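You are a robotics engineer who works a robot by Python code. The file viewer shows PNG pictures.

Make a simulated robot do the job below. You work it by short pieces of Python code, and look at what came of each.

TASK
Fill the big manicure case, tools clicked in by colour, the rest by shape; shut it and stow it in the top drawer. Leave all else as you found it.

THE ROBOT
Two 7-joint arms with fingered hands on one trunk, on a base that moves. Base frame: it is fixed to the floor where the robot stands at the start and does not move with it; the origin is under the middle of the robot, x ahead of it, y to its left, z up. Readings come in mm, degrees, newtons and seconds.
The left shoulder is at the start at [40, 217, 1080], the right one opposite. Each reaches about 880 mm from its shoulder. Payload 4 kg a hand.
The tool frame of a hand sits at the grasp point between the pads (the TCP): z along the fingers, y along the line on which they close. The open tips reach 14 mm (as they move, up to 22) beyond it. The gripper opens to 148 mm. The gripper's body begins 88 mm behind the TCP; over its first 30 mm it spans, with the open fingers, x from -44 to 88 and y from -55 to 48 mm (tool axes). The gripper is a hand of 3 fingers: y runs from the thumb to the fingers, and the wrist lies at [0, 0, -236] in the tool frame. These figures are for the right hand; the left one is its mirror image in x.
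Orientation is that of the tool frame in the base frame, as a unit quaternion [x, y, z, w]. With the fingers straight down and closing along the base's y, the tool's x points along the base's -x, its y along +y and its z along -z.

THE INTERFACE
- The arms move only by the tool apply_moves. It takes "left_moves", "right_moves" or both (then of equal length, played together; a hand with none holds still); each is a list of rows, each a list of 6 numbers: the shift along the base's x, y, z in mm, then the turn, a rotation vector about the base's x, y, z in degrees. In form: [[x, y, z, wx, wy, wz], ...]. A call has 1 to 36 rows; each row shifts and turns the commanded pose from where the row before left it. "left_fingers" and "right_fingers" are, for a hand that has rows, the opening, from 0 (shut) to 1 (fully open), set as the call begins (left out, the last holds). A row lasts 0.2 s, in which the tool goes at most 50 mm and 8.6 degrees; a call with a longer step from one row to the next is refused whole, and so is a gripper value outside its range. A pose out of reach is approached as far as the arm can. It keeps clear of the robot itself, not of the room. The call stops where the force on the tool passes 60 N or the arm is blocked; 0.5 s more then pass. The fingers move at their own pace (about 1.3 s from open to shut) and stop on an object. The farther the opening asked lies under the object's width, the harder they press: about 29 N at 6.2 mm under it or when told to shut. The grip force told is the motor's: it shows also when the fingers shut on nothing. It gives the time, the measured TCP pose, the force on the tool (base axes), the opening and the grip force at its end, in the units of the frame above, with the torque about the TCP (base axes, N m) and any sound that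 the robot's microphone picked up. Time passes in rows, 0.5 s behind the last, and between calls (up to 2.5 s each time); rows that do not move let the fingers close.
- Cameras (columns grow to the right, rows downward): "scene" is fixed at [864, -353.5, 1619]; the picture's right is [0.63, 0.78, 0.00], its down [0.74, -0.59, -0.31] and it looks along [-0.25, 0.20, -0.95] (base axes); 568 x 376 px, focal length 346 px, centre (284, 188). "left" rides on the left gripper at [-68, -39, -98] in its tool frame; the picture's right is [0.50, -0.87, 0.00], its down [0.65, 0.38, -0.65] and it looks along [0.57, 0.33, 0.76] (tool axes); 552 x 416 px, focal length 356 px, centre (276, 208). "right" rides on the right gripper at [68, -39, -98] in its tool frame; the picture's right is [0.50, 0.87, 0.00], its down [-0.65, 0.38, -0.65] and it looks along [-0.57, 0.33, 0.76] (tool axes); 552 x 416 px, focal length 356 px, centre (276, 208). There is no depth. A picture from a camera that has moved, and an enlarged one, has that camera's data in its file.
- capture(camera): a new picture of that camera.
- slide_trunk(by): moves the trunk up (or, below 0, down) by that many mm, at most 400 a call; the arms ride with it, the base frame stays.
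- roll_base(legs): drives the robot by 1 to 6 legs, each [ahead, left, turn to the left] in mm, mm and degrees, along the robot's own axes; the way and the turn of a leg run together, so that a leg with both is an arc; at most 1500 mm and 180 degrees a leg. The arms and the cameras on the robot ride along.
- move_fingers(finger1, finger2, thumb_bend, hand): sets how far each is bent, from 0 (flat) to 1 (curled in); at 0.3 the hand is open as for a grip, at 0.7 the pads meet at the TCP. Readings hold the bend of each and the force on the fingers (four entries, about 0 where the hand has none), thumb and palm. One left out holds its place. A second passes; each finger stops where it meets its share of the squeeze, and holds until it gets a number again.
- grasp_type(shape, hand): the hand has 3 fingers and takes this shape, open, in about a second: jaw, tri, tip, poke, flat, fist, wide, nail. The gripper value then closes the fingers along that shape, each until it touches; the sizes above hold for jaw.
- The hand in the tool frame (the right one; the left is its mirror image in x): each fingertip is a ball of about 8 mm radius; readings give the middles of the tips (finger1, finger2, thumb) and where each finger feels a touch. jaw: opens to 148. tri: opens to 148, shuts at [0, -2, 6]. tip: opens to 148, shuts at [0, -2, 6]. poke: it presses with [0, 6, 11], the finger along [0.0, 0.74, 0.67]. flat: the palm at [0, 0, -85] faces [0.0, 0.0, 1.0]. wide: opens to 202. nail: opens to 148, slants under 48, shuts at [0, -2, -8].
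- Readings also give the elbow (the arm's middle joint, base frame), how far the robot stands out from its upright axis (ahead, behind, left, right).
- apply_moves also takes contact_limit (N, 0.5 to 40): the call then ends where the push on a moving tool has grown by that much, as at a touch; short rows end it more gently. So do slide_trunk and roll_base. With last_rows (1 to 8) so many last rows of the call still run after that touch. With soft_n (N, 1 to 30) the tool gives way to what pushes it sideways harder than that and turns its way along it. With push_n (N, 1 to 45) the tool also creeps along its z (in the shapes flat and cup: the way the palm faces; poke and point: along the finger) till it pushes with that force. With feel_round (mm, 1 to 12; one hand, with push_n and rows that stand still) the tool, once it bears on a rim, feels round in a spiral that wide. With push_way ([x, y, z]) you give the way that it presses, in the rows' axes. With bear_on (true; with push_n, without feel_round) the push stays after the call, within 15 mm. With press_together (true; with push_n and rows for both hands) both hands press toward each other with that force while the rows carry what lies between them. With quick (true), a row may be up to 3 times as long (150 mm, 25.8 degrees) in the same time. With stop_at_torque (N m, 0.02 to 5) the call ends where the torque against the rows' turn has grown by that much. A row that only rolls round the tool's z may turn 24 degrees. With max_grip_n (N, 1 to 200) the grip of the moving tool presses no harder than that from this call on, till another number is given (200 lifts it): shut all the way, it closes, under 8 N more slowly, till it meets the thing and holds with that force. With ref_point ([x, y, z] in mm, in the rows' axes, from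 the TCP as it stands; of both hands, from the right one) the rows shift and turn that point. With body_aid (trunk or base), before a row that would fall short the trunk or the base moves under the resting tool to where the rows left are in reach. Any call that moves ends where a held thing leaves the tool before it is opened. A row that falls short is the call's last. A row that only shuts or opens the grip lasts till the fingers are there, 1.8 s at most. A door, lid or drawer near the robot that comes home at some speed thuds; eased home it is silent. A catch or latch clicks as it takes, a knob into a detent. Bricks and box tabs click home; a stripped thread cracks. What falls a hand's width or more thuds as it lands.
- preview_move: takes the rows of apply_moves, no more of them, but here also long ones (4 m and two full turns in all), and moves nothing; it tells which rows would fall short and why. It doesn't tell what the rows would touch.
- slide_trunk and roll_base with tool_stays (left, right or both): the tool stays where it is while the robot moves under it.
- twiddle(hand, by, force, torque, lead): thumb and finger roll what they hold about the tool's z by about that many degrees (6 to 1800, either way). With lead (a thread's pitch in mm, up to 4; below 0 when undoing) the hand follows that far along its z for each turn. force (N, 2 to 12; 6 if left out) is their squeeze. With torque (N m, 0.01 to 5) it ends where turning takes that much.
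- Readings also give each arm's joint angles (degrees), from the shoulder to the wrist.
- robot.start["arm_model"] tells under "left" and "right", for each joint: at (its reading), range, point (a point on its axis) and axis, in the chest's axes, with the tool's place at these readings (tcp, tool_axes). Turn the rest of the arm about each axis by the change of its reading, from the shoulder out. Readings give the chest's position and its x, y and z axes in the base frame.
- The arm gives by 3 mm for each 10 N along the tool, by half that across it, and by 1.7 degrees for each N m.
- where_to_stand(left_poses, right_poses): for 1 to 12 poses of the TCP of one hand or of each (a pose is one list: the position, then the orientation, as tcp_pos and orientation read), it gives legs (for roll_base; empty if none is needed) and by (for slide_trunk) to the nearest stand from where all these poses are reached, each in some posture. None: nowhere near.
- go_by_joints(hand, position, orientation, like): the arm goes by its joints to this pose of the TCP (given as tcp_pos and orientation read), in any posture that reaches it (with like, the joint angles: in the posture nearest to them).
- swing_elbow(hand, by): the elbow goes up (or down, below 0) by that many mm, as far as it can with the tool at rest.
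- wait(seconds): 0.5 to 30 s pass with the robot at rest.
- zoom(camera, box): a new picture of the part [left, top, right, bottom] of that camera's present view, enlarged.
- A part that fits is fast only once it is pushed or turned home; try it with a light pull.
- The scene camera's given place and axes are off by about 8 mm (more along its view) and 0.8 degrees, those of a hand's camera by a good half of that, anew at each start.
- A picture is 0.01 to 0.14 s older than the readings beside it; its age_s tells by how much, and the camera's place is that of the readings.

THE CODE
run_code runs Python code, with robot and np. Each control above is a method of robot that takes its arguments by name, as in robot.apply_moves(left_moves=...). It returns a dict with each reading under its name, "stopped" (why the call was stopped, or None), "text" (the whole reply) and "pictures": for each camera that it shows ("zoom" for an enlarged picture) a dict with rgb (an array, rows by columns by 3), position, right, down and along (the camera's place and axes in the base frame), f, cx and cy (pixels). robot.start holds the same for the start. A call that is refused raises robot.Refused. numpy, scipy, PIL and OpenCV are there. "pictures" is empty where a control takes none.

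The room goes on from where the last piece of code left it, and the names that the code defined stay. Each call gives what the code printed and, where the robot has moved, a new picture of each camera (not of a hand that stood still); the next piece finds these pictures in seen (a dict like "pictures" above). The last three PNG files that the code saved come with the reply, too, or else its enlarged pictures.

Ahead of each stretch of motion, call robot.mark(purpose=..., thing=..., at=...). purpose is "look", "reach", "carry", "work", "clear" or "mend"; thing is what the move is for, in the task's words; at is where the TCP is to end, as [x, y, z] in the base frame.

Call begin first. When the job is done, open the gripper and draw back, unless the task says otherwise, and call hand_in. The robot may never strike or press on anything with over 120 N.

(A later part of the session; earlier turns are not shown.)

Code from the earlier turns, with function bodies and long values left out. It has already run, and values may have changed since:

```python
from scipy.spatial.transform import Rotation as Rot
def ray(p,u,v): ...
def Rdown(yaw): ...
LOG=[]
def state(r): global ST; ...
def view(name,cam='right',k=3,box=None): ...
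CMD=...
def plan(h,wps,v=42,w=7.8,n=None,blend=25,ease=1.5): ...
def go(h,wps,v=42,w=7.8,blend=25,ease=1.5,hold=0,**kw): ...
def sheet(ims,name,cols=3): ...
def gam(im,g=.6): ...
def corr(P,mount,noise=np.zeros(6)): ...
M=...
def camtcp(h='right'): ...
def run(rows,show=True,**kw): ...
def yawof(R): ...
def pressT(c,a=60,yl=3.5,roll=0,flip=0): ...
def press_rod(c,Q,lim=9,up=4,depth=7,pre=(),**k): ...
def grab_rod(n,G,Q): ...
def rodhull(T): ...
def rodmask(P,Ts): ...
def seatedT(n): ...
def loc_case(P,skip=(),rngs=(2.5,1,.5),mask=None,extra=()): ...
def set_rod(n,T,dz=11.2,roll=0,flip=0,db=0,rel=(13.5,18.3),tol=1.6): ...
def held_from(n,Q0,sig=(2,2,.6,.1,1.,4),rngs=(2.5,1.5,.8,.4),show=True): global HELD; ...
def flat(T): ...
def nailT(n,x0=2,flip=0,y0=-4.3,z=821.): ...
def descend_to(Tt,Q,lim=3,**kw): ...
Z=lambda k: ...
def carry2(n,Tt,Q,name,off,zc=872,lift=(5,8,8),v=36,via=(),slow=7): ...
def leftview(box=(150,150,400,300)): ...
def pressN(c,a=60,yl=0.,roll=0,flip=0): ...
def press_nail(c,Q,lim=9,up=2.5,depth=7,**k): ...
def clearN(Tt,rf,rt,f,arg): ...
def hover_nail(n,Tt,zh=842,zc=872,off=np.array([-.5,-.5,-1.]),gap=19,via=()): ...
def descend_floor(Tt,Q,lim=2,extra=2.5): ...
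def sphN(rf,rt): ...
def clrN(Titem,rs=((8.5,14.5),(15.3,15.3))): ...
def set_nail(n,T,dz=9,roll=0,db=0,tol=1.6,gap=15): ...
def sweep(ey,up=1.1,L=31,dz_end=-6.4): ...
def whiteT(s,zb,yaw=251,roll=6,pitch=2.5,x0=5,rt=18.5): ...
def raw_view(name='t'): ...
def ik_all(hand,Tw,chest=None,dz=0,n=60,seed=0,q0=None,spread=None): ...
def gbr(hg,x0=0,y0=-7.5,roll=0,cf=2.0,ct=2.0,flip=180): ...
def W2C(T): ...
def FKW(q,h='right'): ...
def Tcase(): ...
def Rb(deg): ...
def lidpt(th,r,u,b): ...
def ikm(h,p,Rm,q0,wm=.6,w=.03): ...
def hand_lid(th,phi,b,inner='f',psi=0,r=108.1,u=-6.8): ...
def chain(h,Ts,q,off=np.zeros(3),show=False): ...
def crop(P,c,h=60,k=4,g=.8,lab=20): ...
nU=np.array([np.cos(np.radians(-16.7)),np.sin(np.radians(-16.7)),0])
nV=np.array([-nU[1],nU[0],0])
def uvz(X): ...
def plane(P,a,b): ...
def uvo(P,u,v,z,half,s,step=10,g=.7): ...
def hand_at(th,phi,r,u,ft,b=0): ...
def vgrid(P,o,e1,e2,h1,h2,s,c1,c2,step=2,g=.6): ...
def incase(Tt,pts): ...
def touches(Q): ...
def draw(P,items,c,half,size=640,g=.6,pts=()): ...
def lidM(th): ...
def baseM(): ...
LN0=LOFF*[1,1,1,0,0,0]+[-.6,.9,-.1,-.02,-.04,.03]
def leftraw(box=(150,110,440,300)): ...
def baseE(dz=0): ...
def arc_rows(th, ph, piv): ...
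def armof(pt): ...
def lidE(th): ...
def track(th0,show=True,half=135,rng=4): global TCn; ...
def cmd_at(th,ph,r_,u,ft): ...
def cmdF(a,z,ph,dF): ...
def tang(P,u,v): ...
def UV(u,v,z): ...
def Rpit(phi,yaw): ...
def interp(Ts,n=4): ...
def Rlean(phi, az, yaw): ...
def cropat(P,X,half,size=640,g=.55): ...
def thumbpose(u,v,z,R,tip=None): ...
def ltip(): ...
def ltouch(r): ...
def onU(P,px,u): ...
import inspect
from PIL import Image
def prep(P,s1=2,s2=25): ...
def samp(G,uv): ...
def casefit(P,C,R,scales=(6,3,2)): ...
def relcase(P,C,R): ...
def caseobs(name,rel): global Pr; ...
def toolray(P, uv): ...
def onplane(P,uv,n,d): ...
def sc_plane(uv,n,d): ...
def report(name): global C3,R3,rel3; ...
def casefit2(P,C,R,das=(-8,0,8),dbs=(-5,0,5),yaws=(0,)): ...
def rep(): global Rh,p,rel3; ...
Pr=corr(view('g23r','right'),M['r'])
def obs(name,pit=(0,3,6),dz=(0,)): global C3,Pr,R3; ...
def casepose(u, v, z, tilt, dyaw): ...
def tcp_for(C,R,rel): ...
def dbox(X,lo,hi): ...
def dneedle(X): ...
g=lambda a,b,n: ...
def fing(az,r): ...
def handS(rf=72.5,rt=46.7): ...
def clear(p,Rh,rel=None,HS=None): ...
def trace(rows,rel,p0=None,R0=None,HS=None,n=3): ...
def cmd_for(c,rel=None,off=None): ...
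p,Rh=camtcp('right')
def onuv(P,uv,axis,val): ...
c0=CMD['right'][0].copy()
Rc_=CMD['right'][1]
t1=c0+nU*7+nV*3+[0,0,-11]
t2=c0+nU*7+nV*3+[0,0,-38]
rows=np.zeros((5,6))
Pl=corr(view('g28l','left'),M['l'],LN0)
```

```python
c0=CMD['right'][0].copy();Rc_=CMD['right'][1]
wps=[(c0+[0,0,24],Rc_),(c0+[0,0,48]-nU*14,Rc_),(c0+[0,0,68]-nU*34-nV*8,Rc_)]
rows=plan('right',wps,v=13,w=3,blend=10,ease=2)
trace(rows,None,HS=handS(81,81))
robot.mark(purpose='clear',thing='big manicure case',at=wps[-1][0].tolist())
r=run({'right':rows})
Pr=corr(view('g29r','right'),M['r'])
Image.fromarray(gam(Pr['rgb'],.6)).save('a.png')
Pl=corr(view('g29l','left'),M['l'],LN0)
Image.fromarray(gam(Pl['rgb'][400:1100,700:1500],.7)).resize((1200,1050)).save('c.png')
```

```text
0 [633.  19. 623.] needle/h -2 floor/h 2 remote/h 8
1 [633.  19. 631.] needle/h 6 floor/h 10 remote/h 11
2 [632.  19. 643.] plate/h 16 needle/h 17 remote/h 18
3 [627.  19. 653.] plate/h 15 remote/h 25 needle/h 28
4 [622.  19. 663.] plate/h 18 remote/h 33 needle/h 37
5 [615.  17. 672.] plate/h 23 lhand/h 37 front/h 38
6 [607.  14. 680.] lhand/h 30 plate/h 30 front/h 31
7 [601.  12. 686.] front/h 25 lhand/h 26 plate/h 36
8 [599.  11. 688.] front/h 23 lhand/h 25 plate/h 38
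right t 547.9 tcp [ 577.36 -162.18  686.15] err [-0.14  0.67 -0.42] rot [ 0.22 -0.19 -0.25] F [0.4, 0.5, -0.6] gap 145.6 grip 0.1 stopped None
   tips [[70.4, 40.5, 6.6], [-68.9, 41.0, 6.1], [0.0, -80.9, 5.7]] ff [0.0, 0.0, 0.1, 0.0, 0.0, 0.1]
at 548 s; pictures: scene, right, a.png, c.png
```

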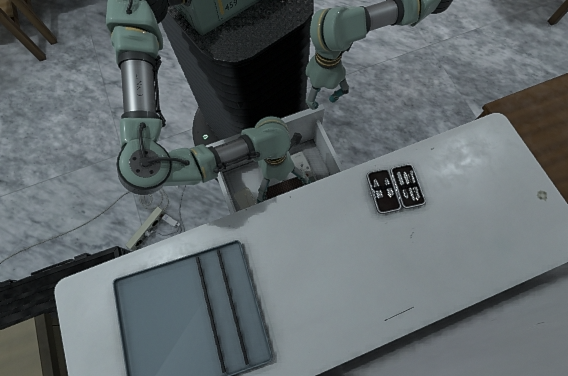

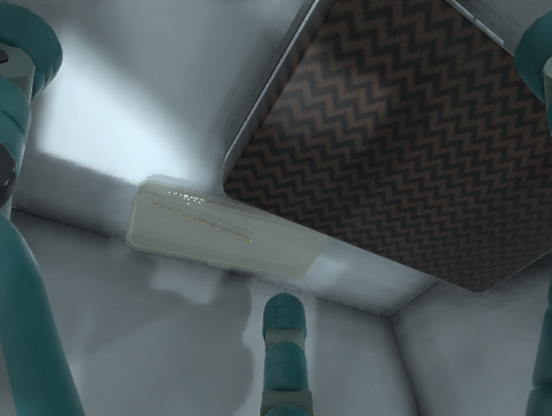

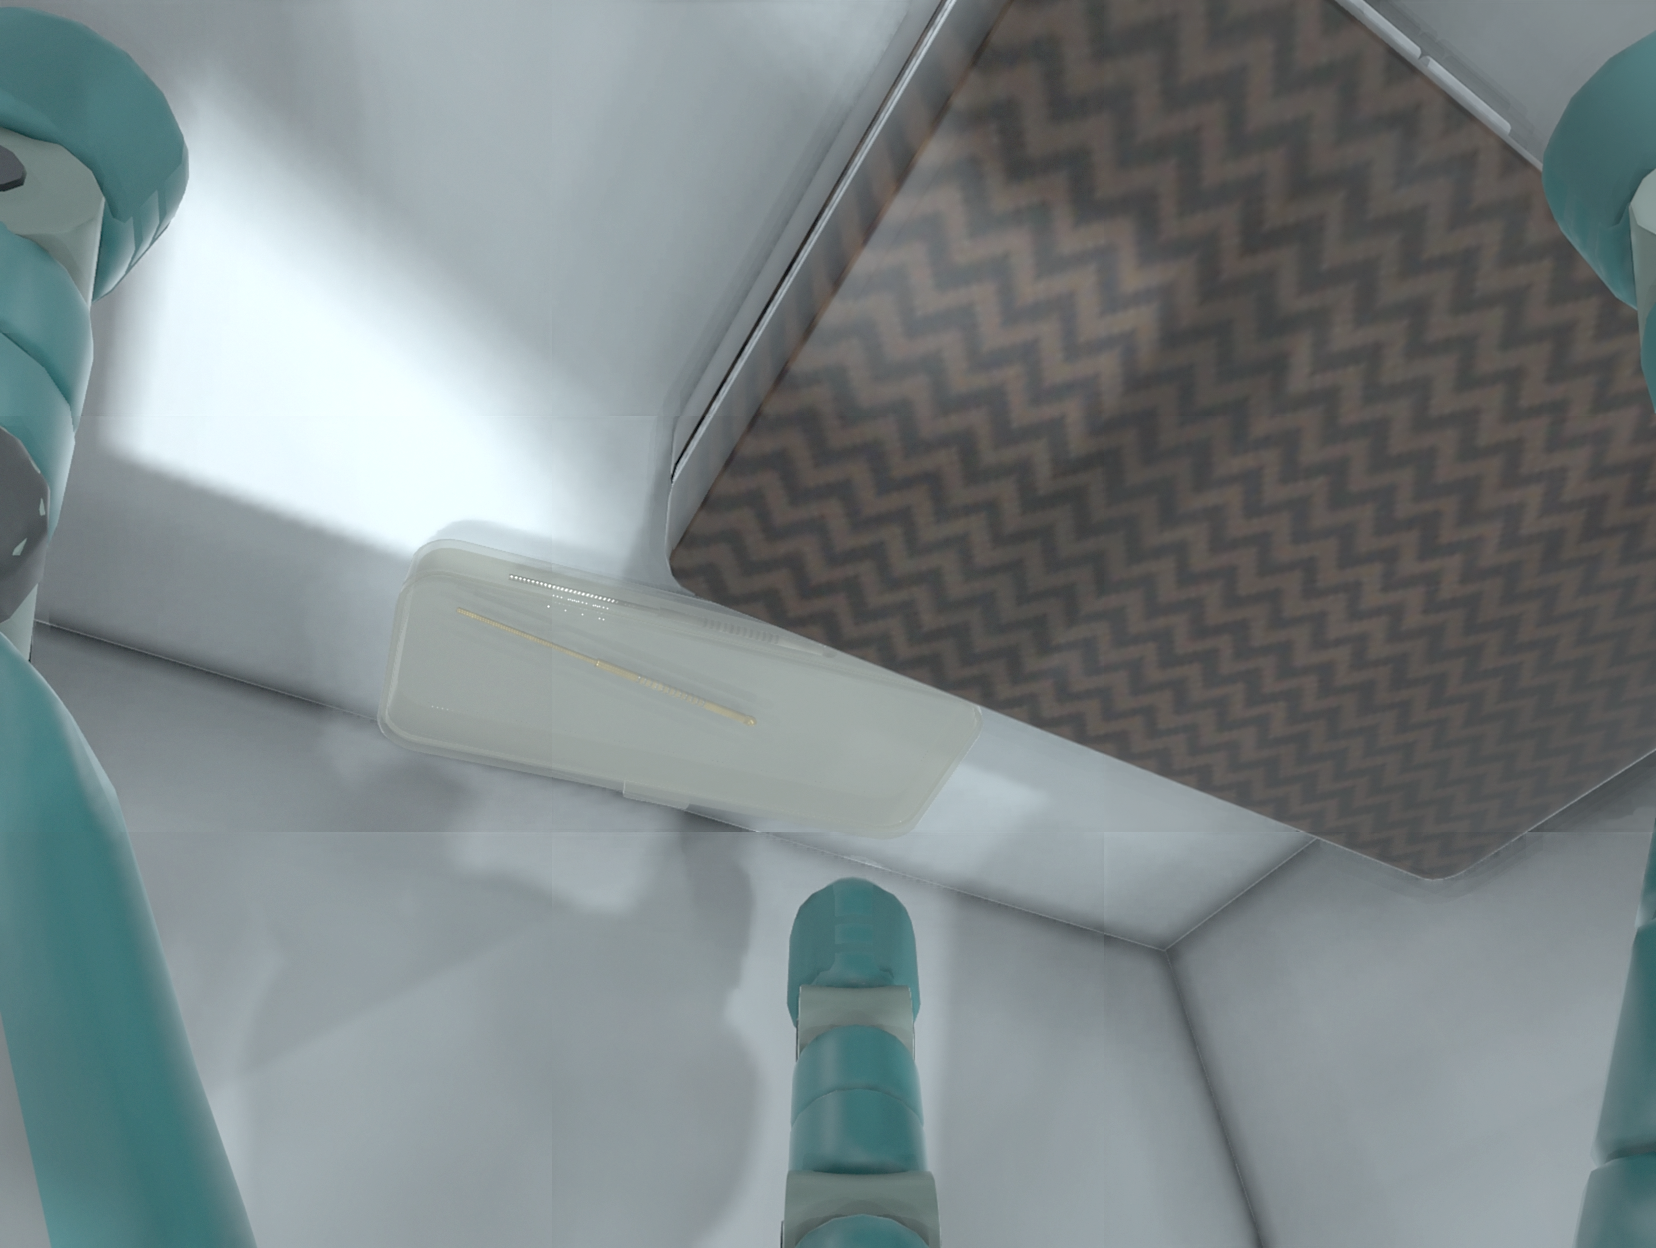

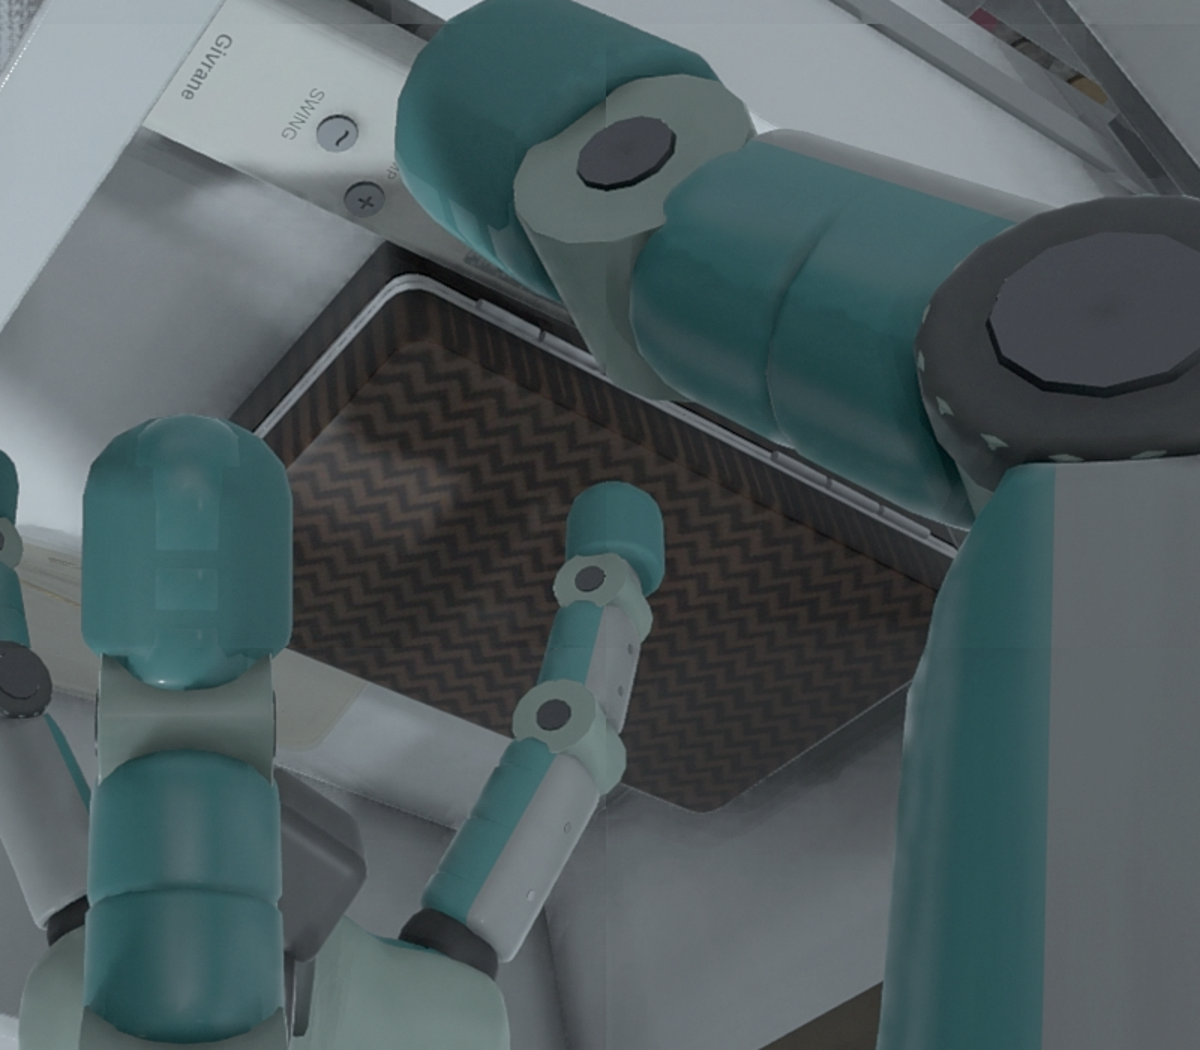

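```python
Image.fromarray(uvo(Pr,630,-80,614.5,(90,75),5,10)).save('a.png')
z=robot.zoom(camera='right',box=[205,90,305,190])['pictures']['zoom']
Image.fromarray(gam(z['rgb'],.55)).save('b.png')
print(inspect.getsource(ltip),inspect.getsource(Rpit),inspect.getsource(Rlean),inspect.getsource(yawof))
print(ST['left_joint angles'],ST['left_shape'],ST['left_fingertips'])
for L in LOG:
    if 436<L['time_s']<476: 
        R_=Rot.from_quat(L['left_orientation']);zz=uvz(R_.apply([0,0,1]));yy=uvz(R_.apply([0,-1,0]))
        print(L['time_s'],uvz(L['left_tcp_pos']).round(0),'z',zz.round(2),'thumb',yy.round(2),L['left_joint angles'],L['left_contact_force'],L['robot x, y, heading'],L['left_finger_gap'])
```

```text
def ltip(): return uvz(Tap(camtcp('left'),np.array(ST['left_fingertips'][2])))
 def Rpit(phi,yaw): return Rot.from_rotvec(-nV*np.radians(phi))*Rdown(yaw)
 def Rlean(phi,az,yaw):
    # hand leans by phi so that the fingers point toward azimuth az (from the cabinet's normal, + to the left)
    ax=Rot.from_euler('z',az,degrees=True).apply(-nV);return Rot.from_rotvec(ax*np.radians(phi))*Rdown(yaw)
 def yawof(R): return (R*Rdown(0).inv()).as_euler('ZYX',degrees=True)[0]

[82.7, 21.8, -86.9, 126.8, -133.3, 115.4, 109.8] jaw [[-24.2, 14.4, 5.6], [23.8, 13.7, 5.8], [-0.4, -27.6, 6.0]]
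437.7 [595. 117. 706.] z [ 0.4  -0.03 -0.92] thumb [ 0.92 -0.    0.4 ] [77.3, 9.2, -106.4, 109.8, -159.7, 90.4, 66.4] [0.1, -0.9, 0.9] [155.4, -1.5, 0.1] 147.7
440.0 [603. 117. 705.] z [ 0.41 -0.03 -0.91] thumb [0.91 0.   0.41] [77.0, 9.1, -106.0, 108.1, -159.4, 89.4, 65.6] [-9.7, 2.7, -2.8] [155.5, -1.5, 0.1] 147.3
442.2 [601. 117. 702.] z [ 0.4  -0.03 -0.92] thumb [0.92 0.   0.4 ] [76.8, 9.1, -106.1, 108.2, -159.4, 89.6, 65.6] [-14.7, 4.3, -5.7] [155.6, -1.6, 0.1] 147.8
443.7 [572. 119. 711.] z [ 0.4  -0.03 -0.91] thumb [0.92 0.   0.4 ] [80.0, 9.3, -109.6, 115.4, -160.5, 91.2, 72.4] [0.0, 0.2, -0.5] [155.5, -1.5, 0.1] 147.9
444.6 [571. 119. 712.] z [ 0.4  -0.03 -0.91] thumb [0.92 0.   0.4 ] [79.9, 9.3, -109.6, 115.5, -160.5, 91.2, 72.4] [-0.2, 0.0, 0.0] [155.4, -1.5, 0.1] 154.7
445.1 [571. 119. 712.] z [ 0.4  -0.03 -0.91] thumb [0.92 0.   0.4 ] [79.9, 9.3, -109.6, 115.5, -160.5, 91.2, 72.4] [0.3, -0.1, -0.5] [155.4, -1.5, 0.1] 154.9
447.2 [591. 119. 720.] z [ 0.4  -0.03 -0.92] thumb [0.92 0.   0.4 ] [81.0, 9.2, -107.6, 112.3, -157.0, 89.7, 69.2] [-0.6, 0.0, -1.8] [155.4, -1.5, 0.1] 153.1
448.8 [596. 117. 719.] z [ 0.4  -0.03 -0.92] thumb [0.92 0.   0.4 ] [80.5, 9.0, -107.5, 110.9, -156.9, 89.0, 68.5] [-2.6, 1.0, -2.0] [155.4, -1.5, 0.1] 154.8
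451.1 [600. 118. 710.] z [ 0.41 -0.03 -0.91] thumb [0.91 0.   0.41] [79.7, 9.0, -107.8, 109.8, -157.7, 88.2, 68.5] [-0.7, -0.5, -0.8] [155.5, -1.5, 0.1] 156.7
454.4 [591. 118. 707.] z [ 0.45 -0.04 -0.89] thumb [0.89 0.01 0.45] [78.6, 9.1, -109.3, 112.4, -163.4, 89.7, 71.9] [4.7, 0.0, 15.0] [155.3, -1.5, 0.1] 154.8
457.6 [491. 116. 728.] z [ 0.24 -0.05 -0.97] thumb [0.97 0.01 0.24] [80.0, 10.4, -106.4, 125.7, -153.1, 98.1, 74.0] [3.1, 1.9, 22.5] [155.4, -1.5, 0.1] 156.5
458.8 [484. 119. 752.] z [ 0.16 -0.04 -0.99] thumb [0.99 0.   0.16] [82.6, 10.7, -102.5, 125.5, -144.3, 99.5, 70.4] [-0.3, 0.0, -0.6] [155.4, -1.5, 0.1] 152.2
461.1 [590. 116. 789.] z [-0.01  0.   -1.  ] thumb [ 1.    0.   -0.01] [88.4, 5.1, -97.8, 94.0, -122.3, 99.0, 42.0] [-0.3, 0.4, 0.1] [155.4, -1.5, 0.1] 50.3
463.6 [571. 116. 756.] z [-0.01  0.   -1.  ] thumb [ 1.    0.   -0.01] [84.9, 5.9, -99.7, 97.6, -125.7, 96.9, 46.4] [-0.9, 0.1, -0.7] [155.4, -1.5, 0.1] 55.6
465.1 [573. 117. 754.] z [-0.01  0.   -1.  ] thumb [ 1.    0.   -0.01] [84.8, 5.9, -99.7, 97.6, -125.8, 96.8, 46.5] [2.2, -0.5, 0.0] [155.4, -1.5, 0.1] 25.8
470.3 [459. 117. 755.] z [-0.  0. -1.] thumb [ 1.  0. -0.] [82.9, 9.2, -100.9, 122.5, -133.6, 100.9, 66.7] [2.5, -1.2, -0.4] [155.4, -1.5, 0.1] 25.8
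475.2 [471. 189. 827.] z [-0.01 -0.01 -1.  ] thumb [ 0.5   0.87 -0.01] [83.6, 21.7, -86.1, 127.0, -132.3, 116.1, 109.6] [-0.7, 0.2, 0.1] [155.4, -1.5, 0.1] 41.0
at 548 s; pictures: a.png, b.png
```

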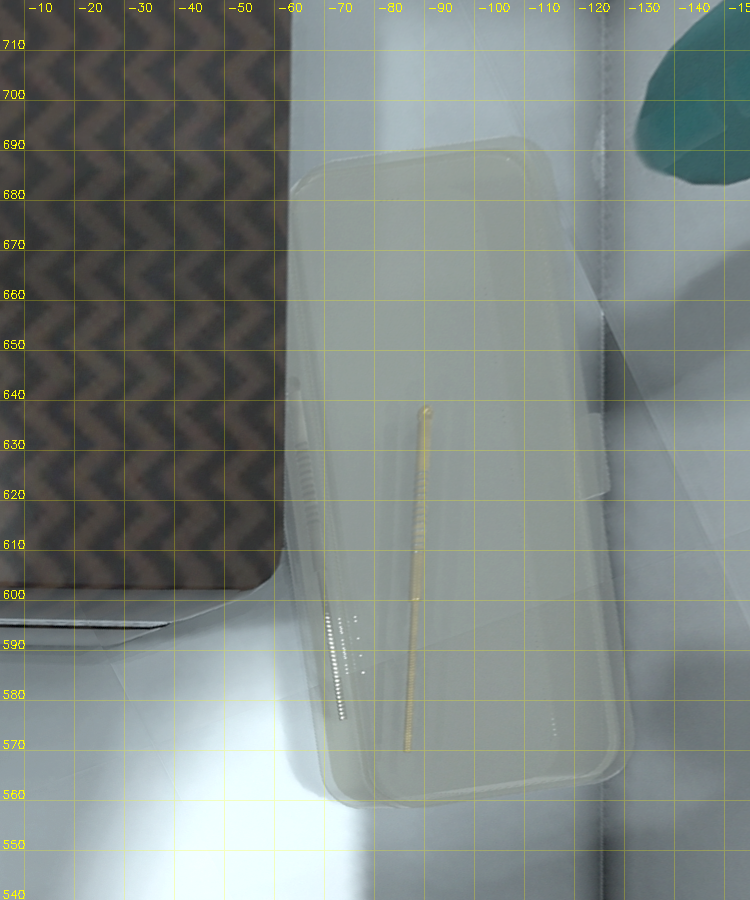

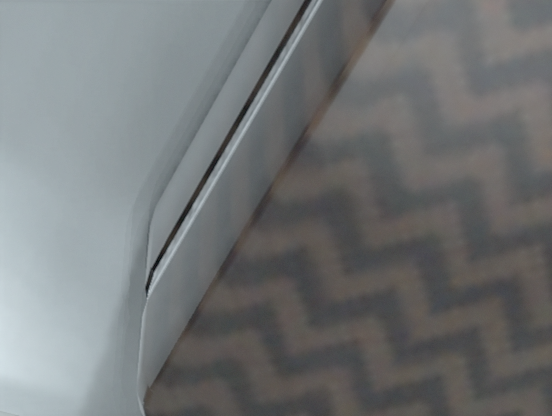

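```python
wps=[(UV(602,-5,790),Rdown(252)),(UV(602,-45,868),Rdown(246)),(UV(600,-175,900),Rdown(225))]
rows=plan('right',wps,v=38,w=7,blend=30,ease=2)
trace(rows,None,HS=handS(81,81))
pv=robot.preview_move(right_moves=rows.tolist());print(pv['text'])
if 'every row' in pv['text']:
    robot.mark(purpose='clear',thing='big manicure case',at=wps[-1][0].tolist())
    r=run({'right':rows})
RL=Rdown(88)
wl=[(UV(440,184,802),Rdown(100)),(UV(434,180,782),RL),(UV(434,180,754),RL)]
rowsL1=plan('left',wl,v=20,w=7,blend=10,ease=1.5)
print(robot.preview_move(left_moves=np.r_[rowsL1,[np.r_[UV(146,-45,-8),0,0,0]],[np.r_[UV(25,0,0),0,0,0]]].tolist())['text'])
Pl=corr(view('g30l','left'),M['l'],LN0);Ps=view('g30s','scene')
Image.fromarray(gam(Pl['rgb'],.7)).save('a.png')
Image.fromarray(gam(Ps['rgb'][0:800,450:1350],.7)).save('b.png')
```

```text
0 [600.   9. 695.] front/h 24 lhand/h 24 plate/h 37
1 [600.   5. 722.] front/h 25 lhand/h 26 plate/h 37
2 [601.   0. 757.] front/h 27 lhand/h 31 plate/h 36
3 [602.  -8. 792.] plate/h 32 front/h 36 lhand/h 39
4 [602. -22. 824.] plate/h 32 lhand/h 52 front/h 59
5 [602. -40. 855.] plate/h 45 tray/h 58 lhand/h 69
6 [601. -70. 874.] plate/h 57 tray/h 69 rail/h 89
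7 [ 601. -105.  882.] plate/h 62 tray/h 80 rail/h 93
8 [ 600. -140.  891.] plate/h 69 tray/h 74 rail/h 98
9 [ 600. -166.  897.] tray/h 64 plate/h 74 rail/h 103
10 [ 600. -174.  900.] tray/h 63 plate/h 76 rail/h 104
every row is in reach
right fingertips at the last pose, as now bent (base frame): [[602.0, -319.0, 894.0], [503.0, -419.0, 894.0], [467.0, -283.0, 893.0]]
right t 550.6 tcp [ 524.08 -340.11  900.99] err [-0.32 -0.08  0.99] rot [-0.21  0.06 -0.  ] F [0.0, 0.3, -0.5] gap 145.6 grip 0.0 stopped None
   tips [[70.4, 40.5, 6.6], [-68.9, 41.0, 6.1], [0.0, -80.9, 5.7]] ff [0.1, 0.1, 0.0, 0.1, 0.0, 0.0]
every row is in reach
left fingertips at the last pose, as now bent (base frame): [[605.0, -22.0, 741.0], [604.0, -70.0, 741.0], [647.0, -48.0, 741.0]]
at 551 s; pictures: scene, right, a.png, b.png
```

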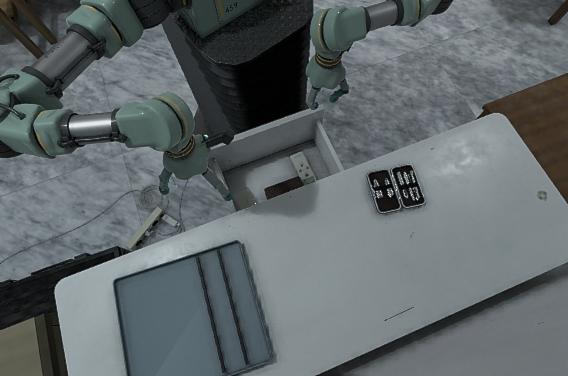

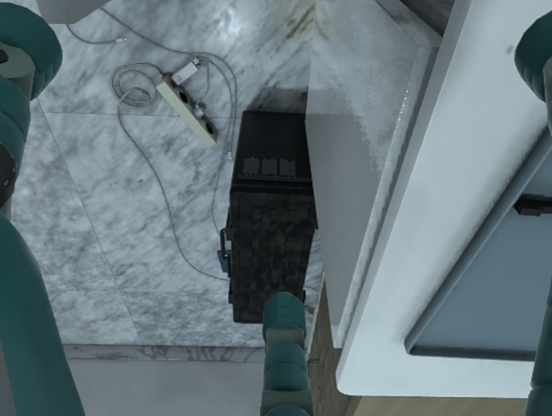

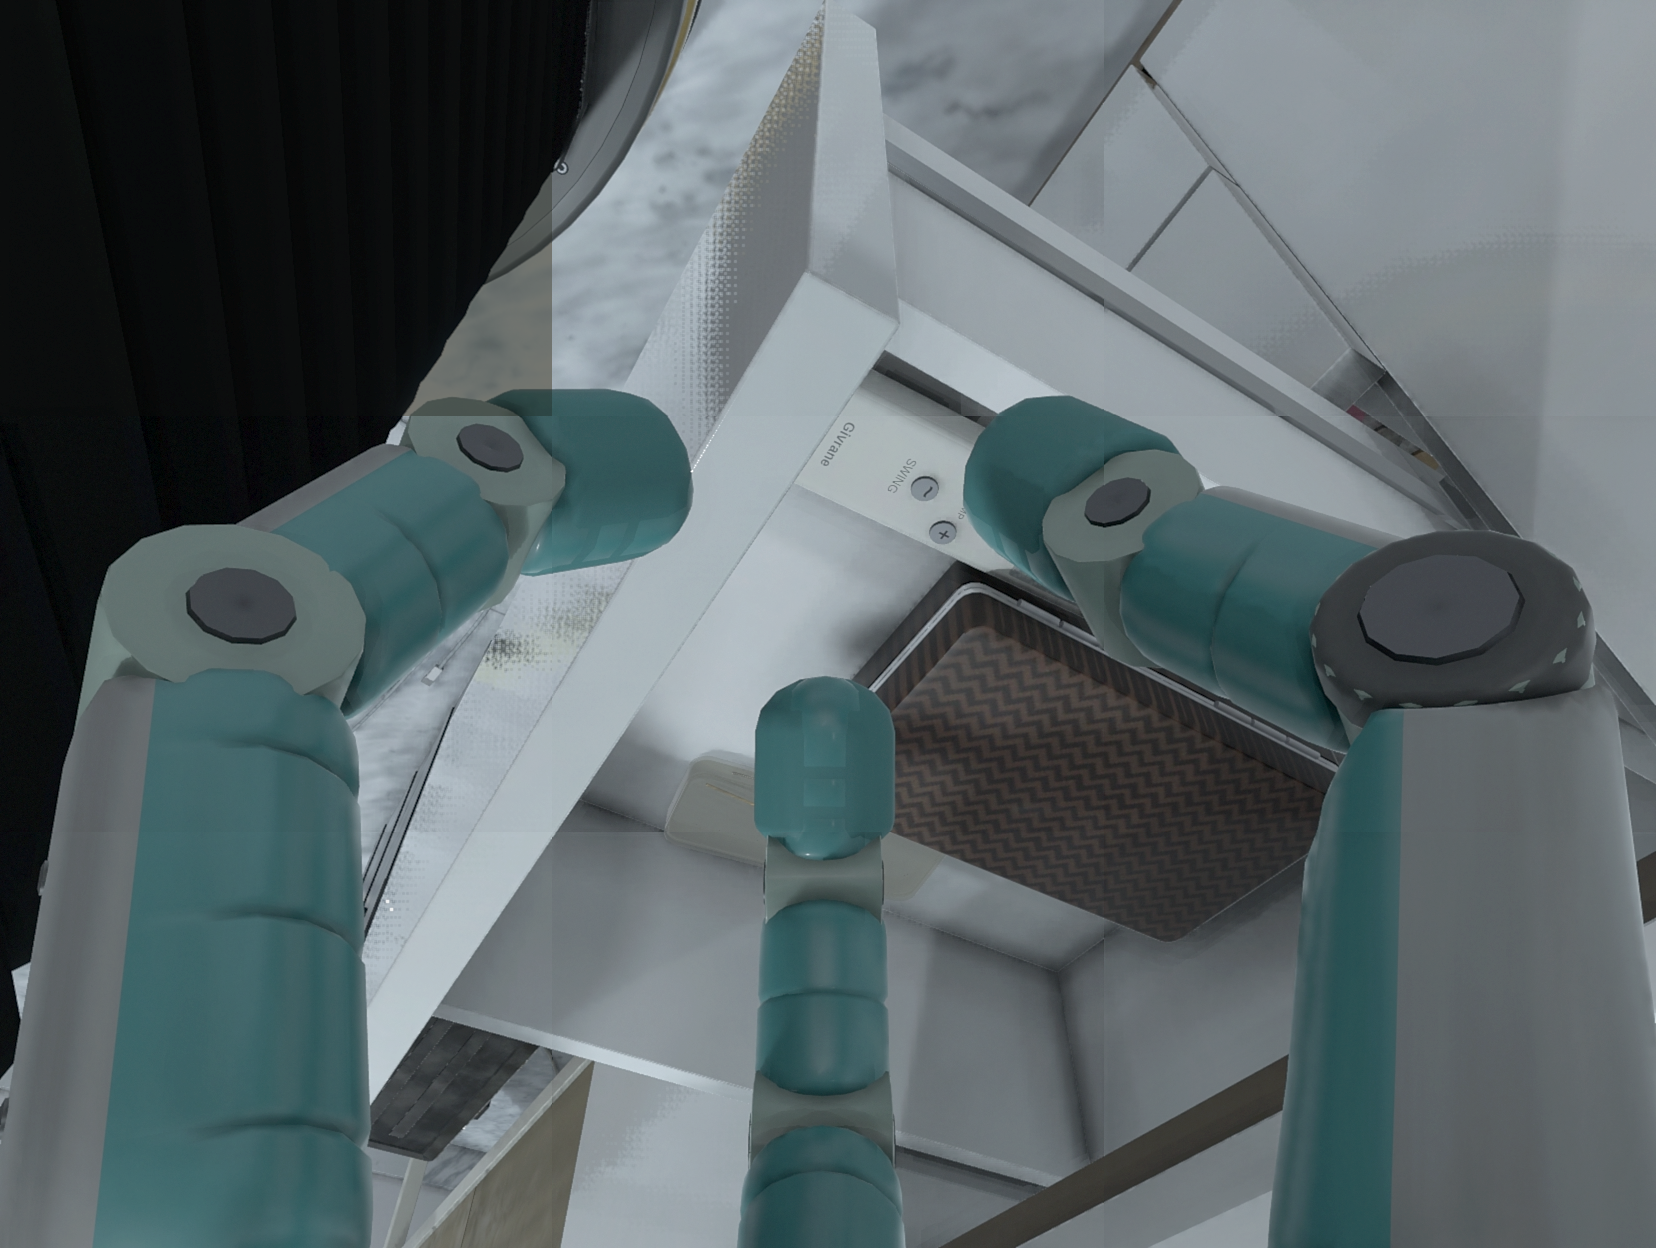

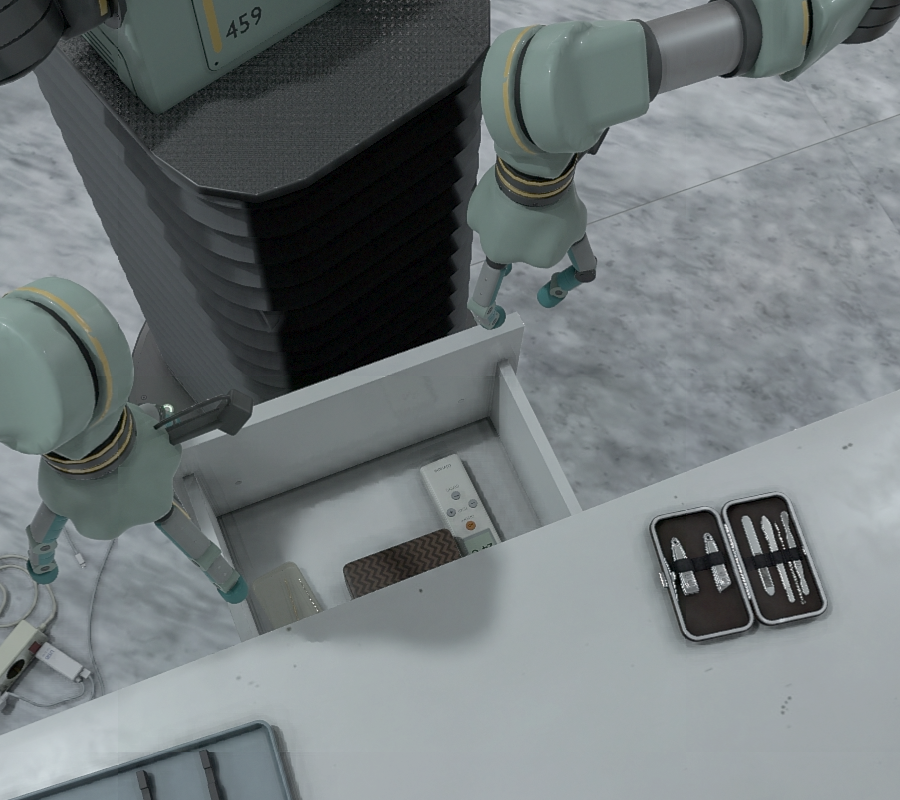

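```python
Pc=corr(Ps,M['s'])
for uv in ((700,200),(940,55)):
    o,d=ray(Pc,*uv);print(o+d*(410-o[0])/d[0])
robot.mark(purpose='reach',thing='top drawer',at=UV(434,180,754).tolist())
r=go('left',[(UV(444,185,806),Rdown(102)),(UV(434,180,782),RL)],v=16,w=7,blend=10,left_fingers=0.03)
print(uvz(camtcp('left')[0]))
Pl=corr(view('g31l','left'),M['l'],LN0);Ps=view('g31s','scene')
Image.fromarray(gam(Pl['rgb'],.7)).resize((1104,832)).save('a.png')
Image.fromarray(gam(Ps['rgb'][0:600,650:1250],.6)).resize((1000,1000)).save('b.png')
```

```text
[ 410.   -145.31 1006.22]
[410.    82.06 994.4 ]
left t 552.6 tcp [467.24  47.41 783.4 ] err [-0.18 -0.29  1.4 ] rot [0.18 0.43 0.29] F [-0.5, -0.5, -0.1] gap 3.5 grip 0.1 stopped None
   tips [[-8.5, 4.1, 5.8], [9.1, 5.0, 5.1], [-0.1, -9.5, 6.2]] ff [0.0, 0.0, 0.1, 0.0, 0.0, 0.1]
[433.91 179.68 783.4 ]
at 553 s; pictures: scene, left, a.png, b.png
```

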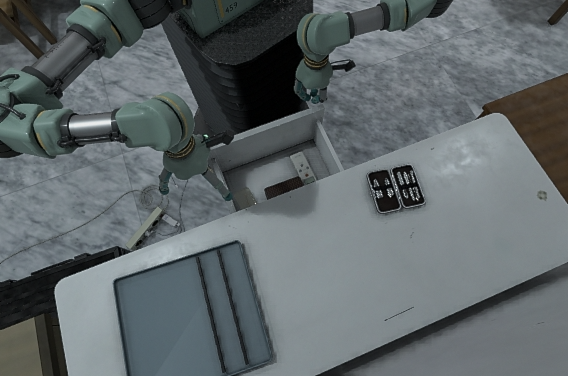

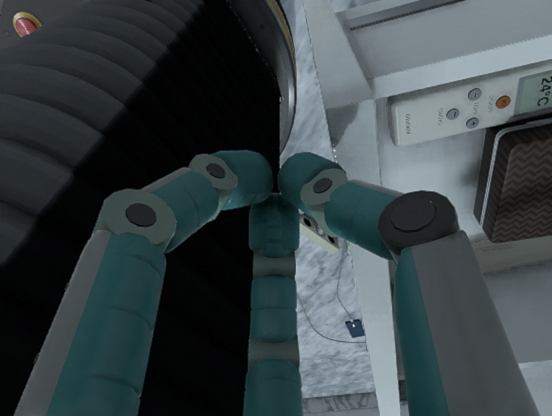

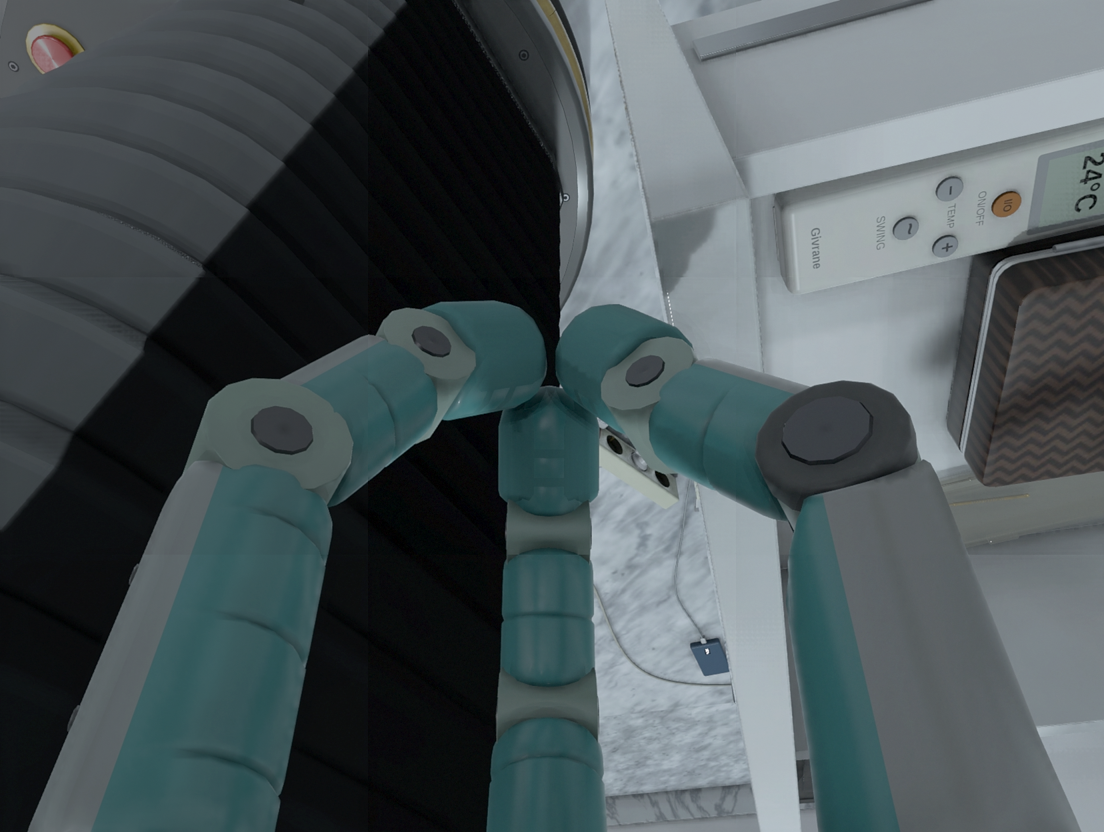

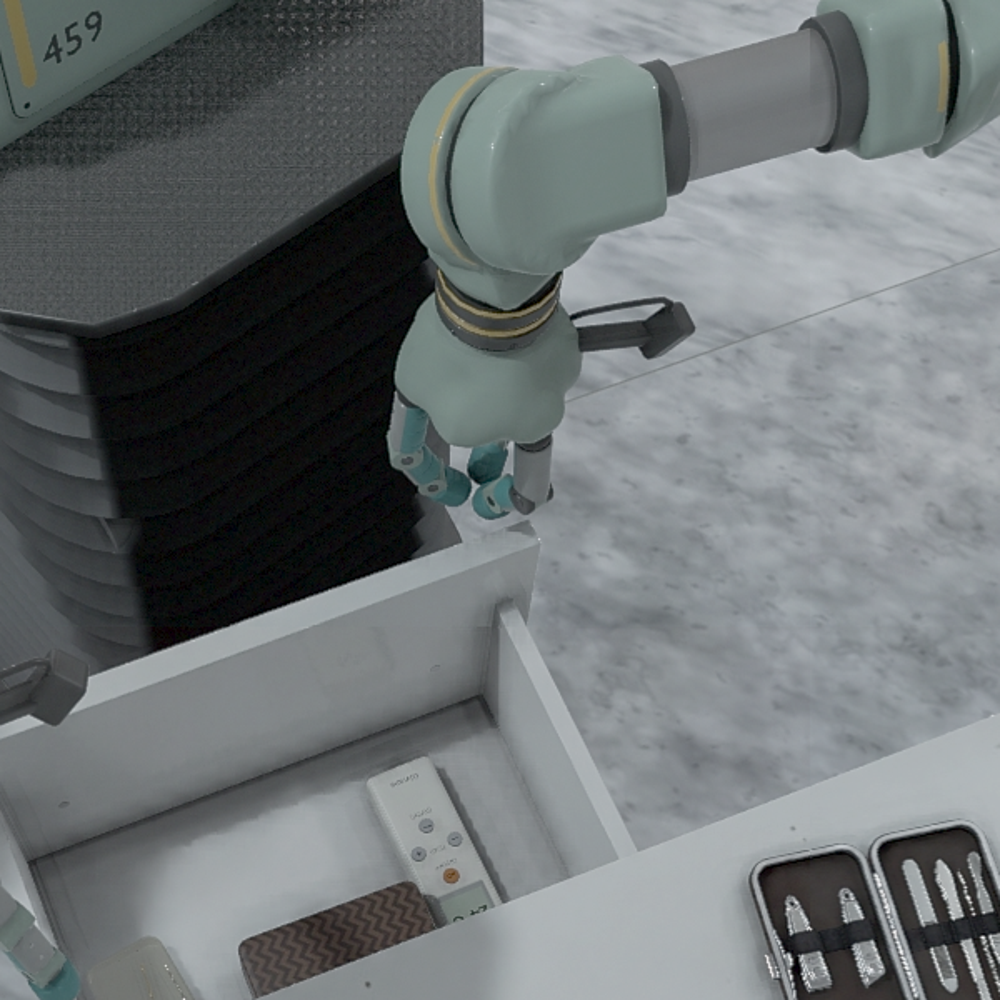

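```python
r=go('left',[(UV(434,180,753),RL)],v=12,w=7)
print(ST['left_finger forces'])
robot.mark(purpose='work',thing='top drawer',at=UV(579,135,744).tolist())
r=go('left',[(UV(500,148,747),RL),(UV(579,135,744),RL)],v=13,w=7,blend=20,ease=2.5,left_fingers=1.0)
print(uvz(camtcp('left')[0]),ltip())
Pl=corr(view('g32l','left'),M['l'],LN0);Ps=view('g32s','scene')
Image.fromarray(gam(Pl['rgb'],.7)).save('a.png')
```

```text
left t 554.1 tcp [467.31  46.3  756.7 ] err [-0.11 -1.39  3.7 ] rot [0.27 0.15 0.36] F [-3.4, -0.5, 5.9] gap 4.8 grip 0.0 stopped None
   tips [[-8.5, 4.1, 5.8], [9.1, 5.0, 5.1], [0.1, -7.8, 3.6]] ff [0.0, 0.0, 0.0, 0.1, 6.5, 0.0]
  >> left_touch: [-, -, [2.0, -26.1, -7.6]]
[0.0, 0.0, 0.0, 0.1, 6.5, 0.0]
left t 557.8 tcp [592.08 -37.59 743.04] err [-1.29 -0.52 -0.96] rot [0.27 0.5  0.51] F [-1.8, 1.9, -1.1] gap 146.9 grip 0.1 stopped None
   tips [[-71.6, 41.4, 6.3], [70.5, 41.3, 6.3], [0.6, -82.1, 5.9]] ff [0.1, 0.1, 0.1, 0.0, 2.9, 0.0]
  >> left_touch: [-, -, [4.6, -88.7, 3.2]]
[577.91 134.13 743.04] [657.23 155.1  736.41]
at 558 s; pictures: scene, left, a.png
```

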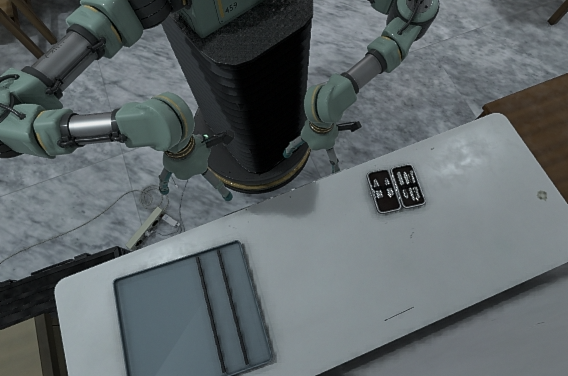

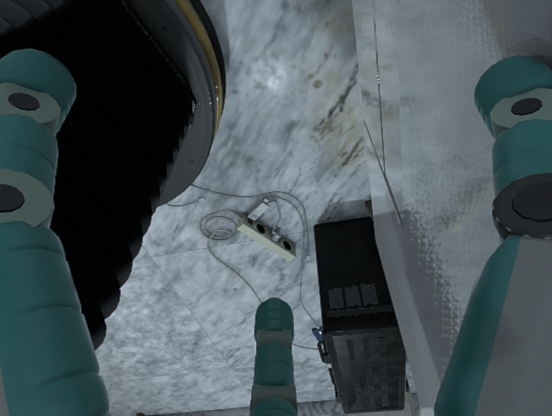

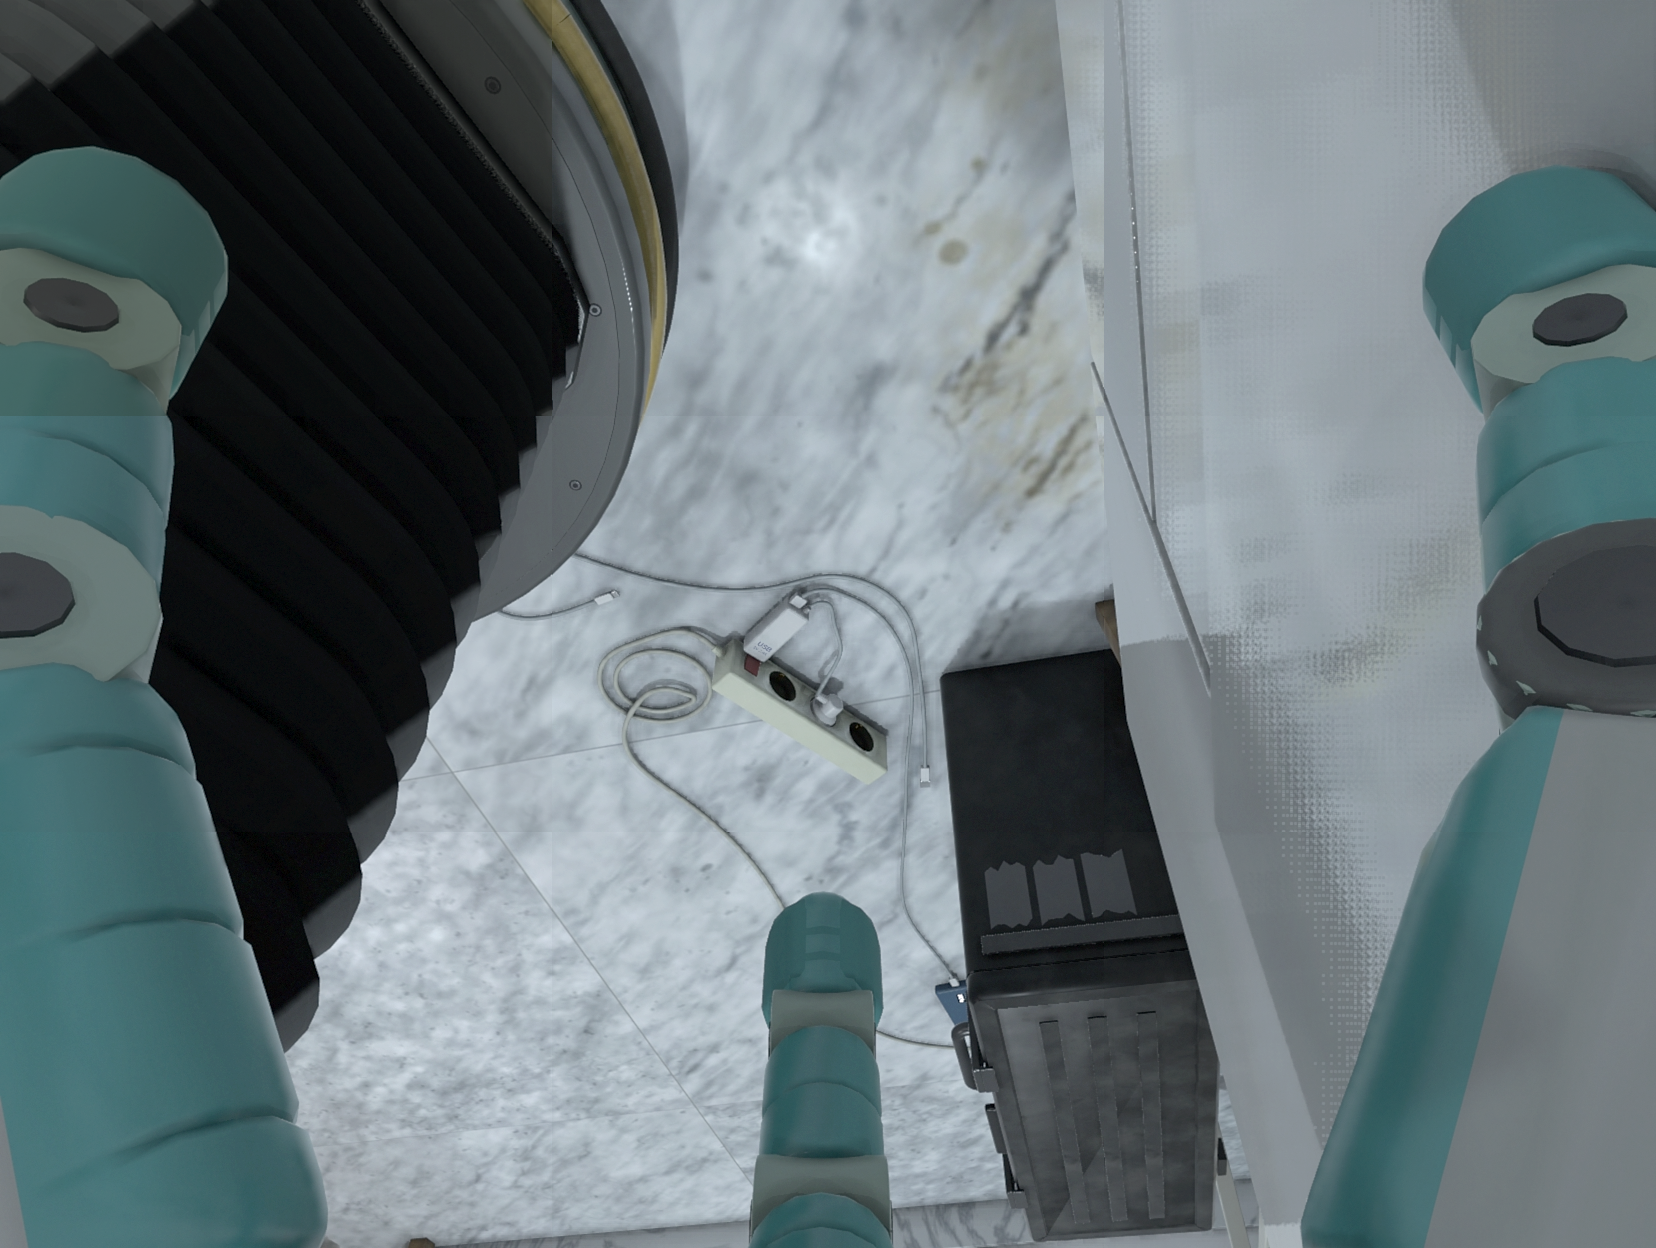

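```python
robot.mark(purpose='work',thing='top drawer',at=UV(602,135,744).tolist())
r=go('left',[(UV(609,135,744),RL)],v=3.2,w=7,ease=1,contact_limit=8)
print(uvz(camtcp('left')[0]),ltip())
Pl=corr(view('g33l','left'),M['l'],LN0)
Image.fromarray(gam(Pl['rgb'],.7)).save('a.png')
```

```text
left t 560.7 tcp [616.66 -45.58 745.04] err [0. 0. 0.] rot [0. 0. 0.] F [-8.2, 3.4, -0.7] gap 146.9 grip 0.0 stopped stopped in row 11 (left hand): the force on the tool changed by as much as was asked; the commanded pose now lies on the row's line, as far along as the tool got
   tips [[-71.6, 41.4, 6.3], [70.5, 41.3, 6.3], [0.1, -78.0, 6.9]] ff [0.1, 0.0, 0.0, 0.0, 8.4, 0.0]
  >> left_touch: [-, -, [5.2, -86.5, 5.0]]
  >> heard: click
  >> stopped in row 11 (left hand): the force on the tool changed by as much as was asked; the commanded pose now lies on the row's line, as far along as the tool got
[603.75 133.55 745.04] [678.89 154.08 737.07]
at 561 s; pictures: scene, left, a.png
```

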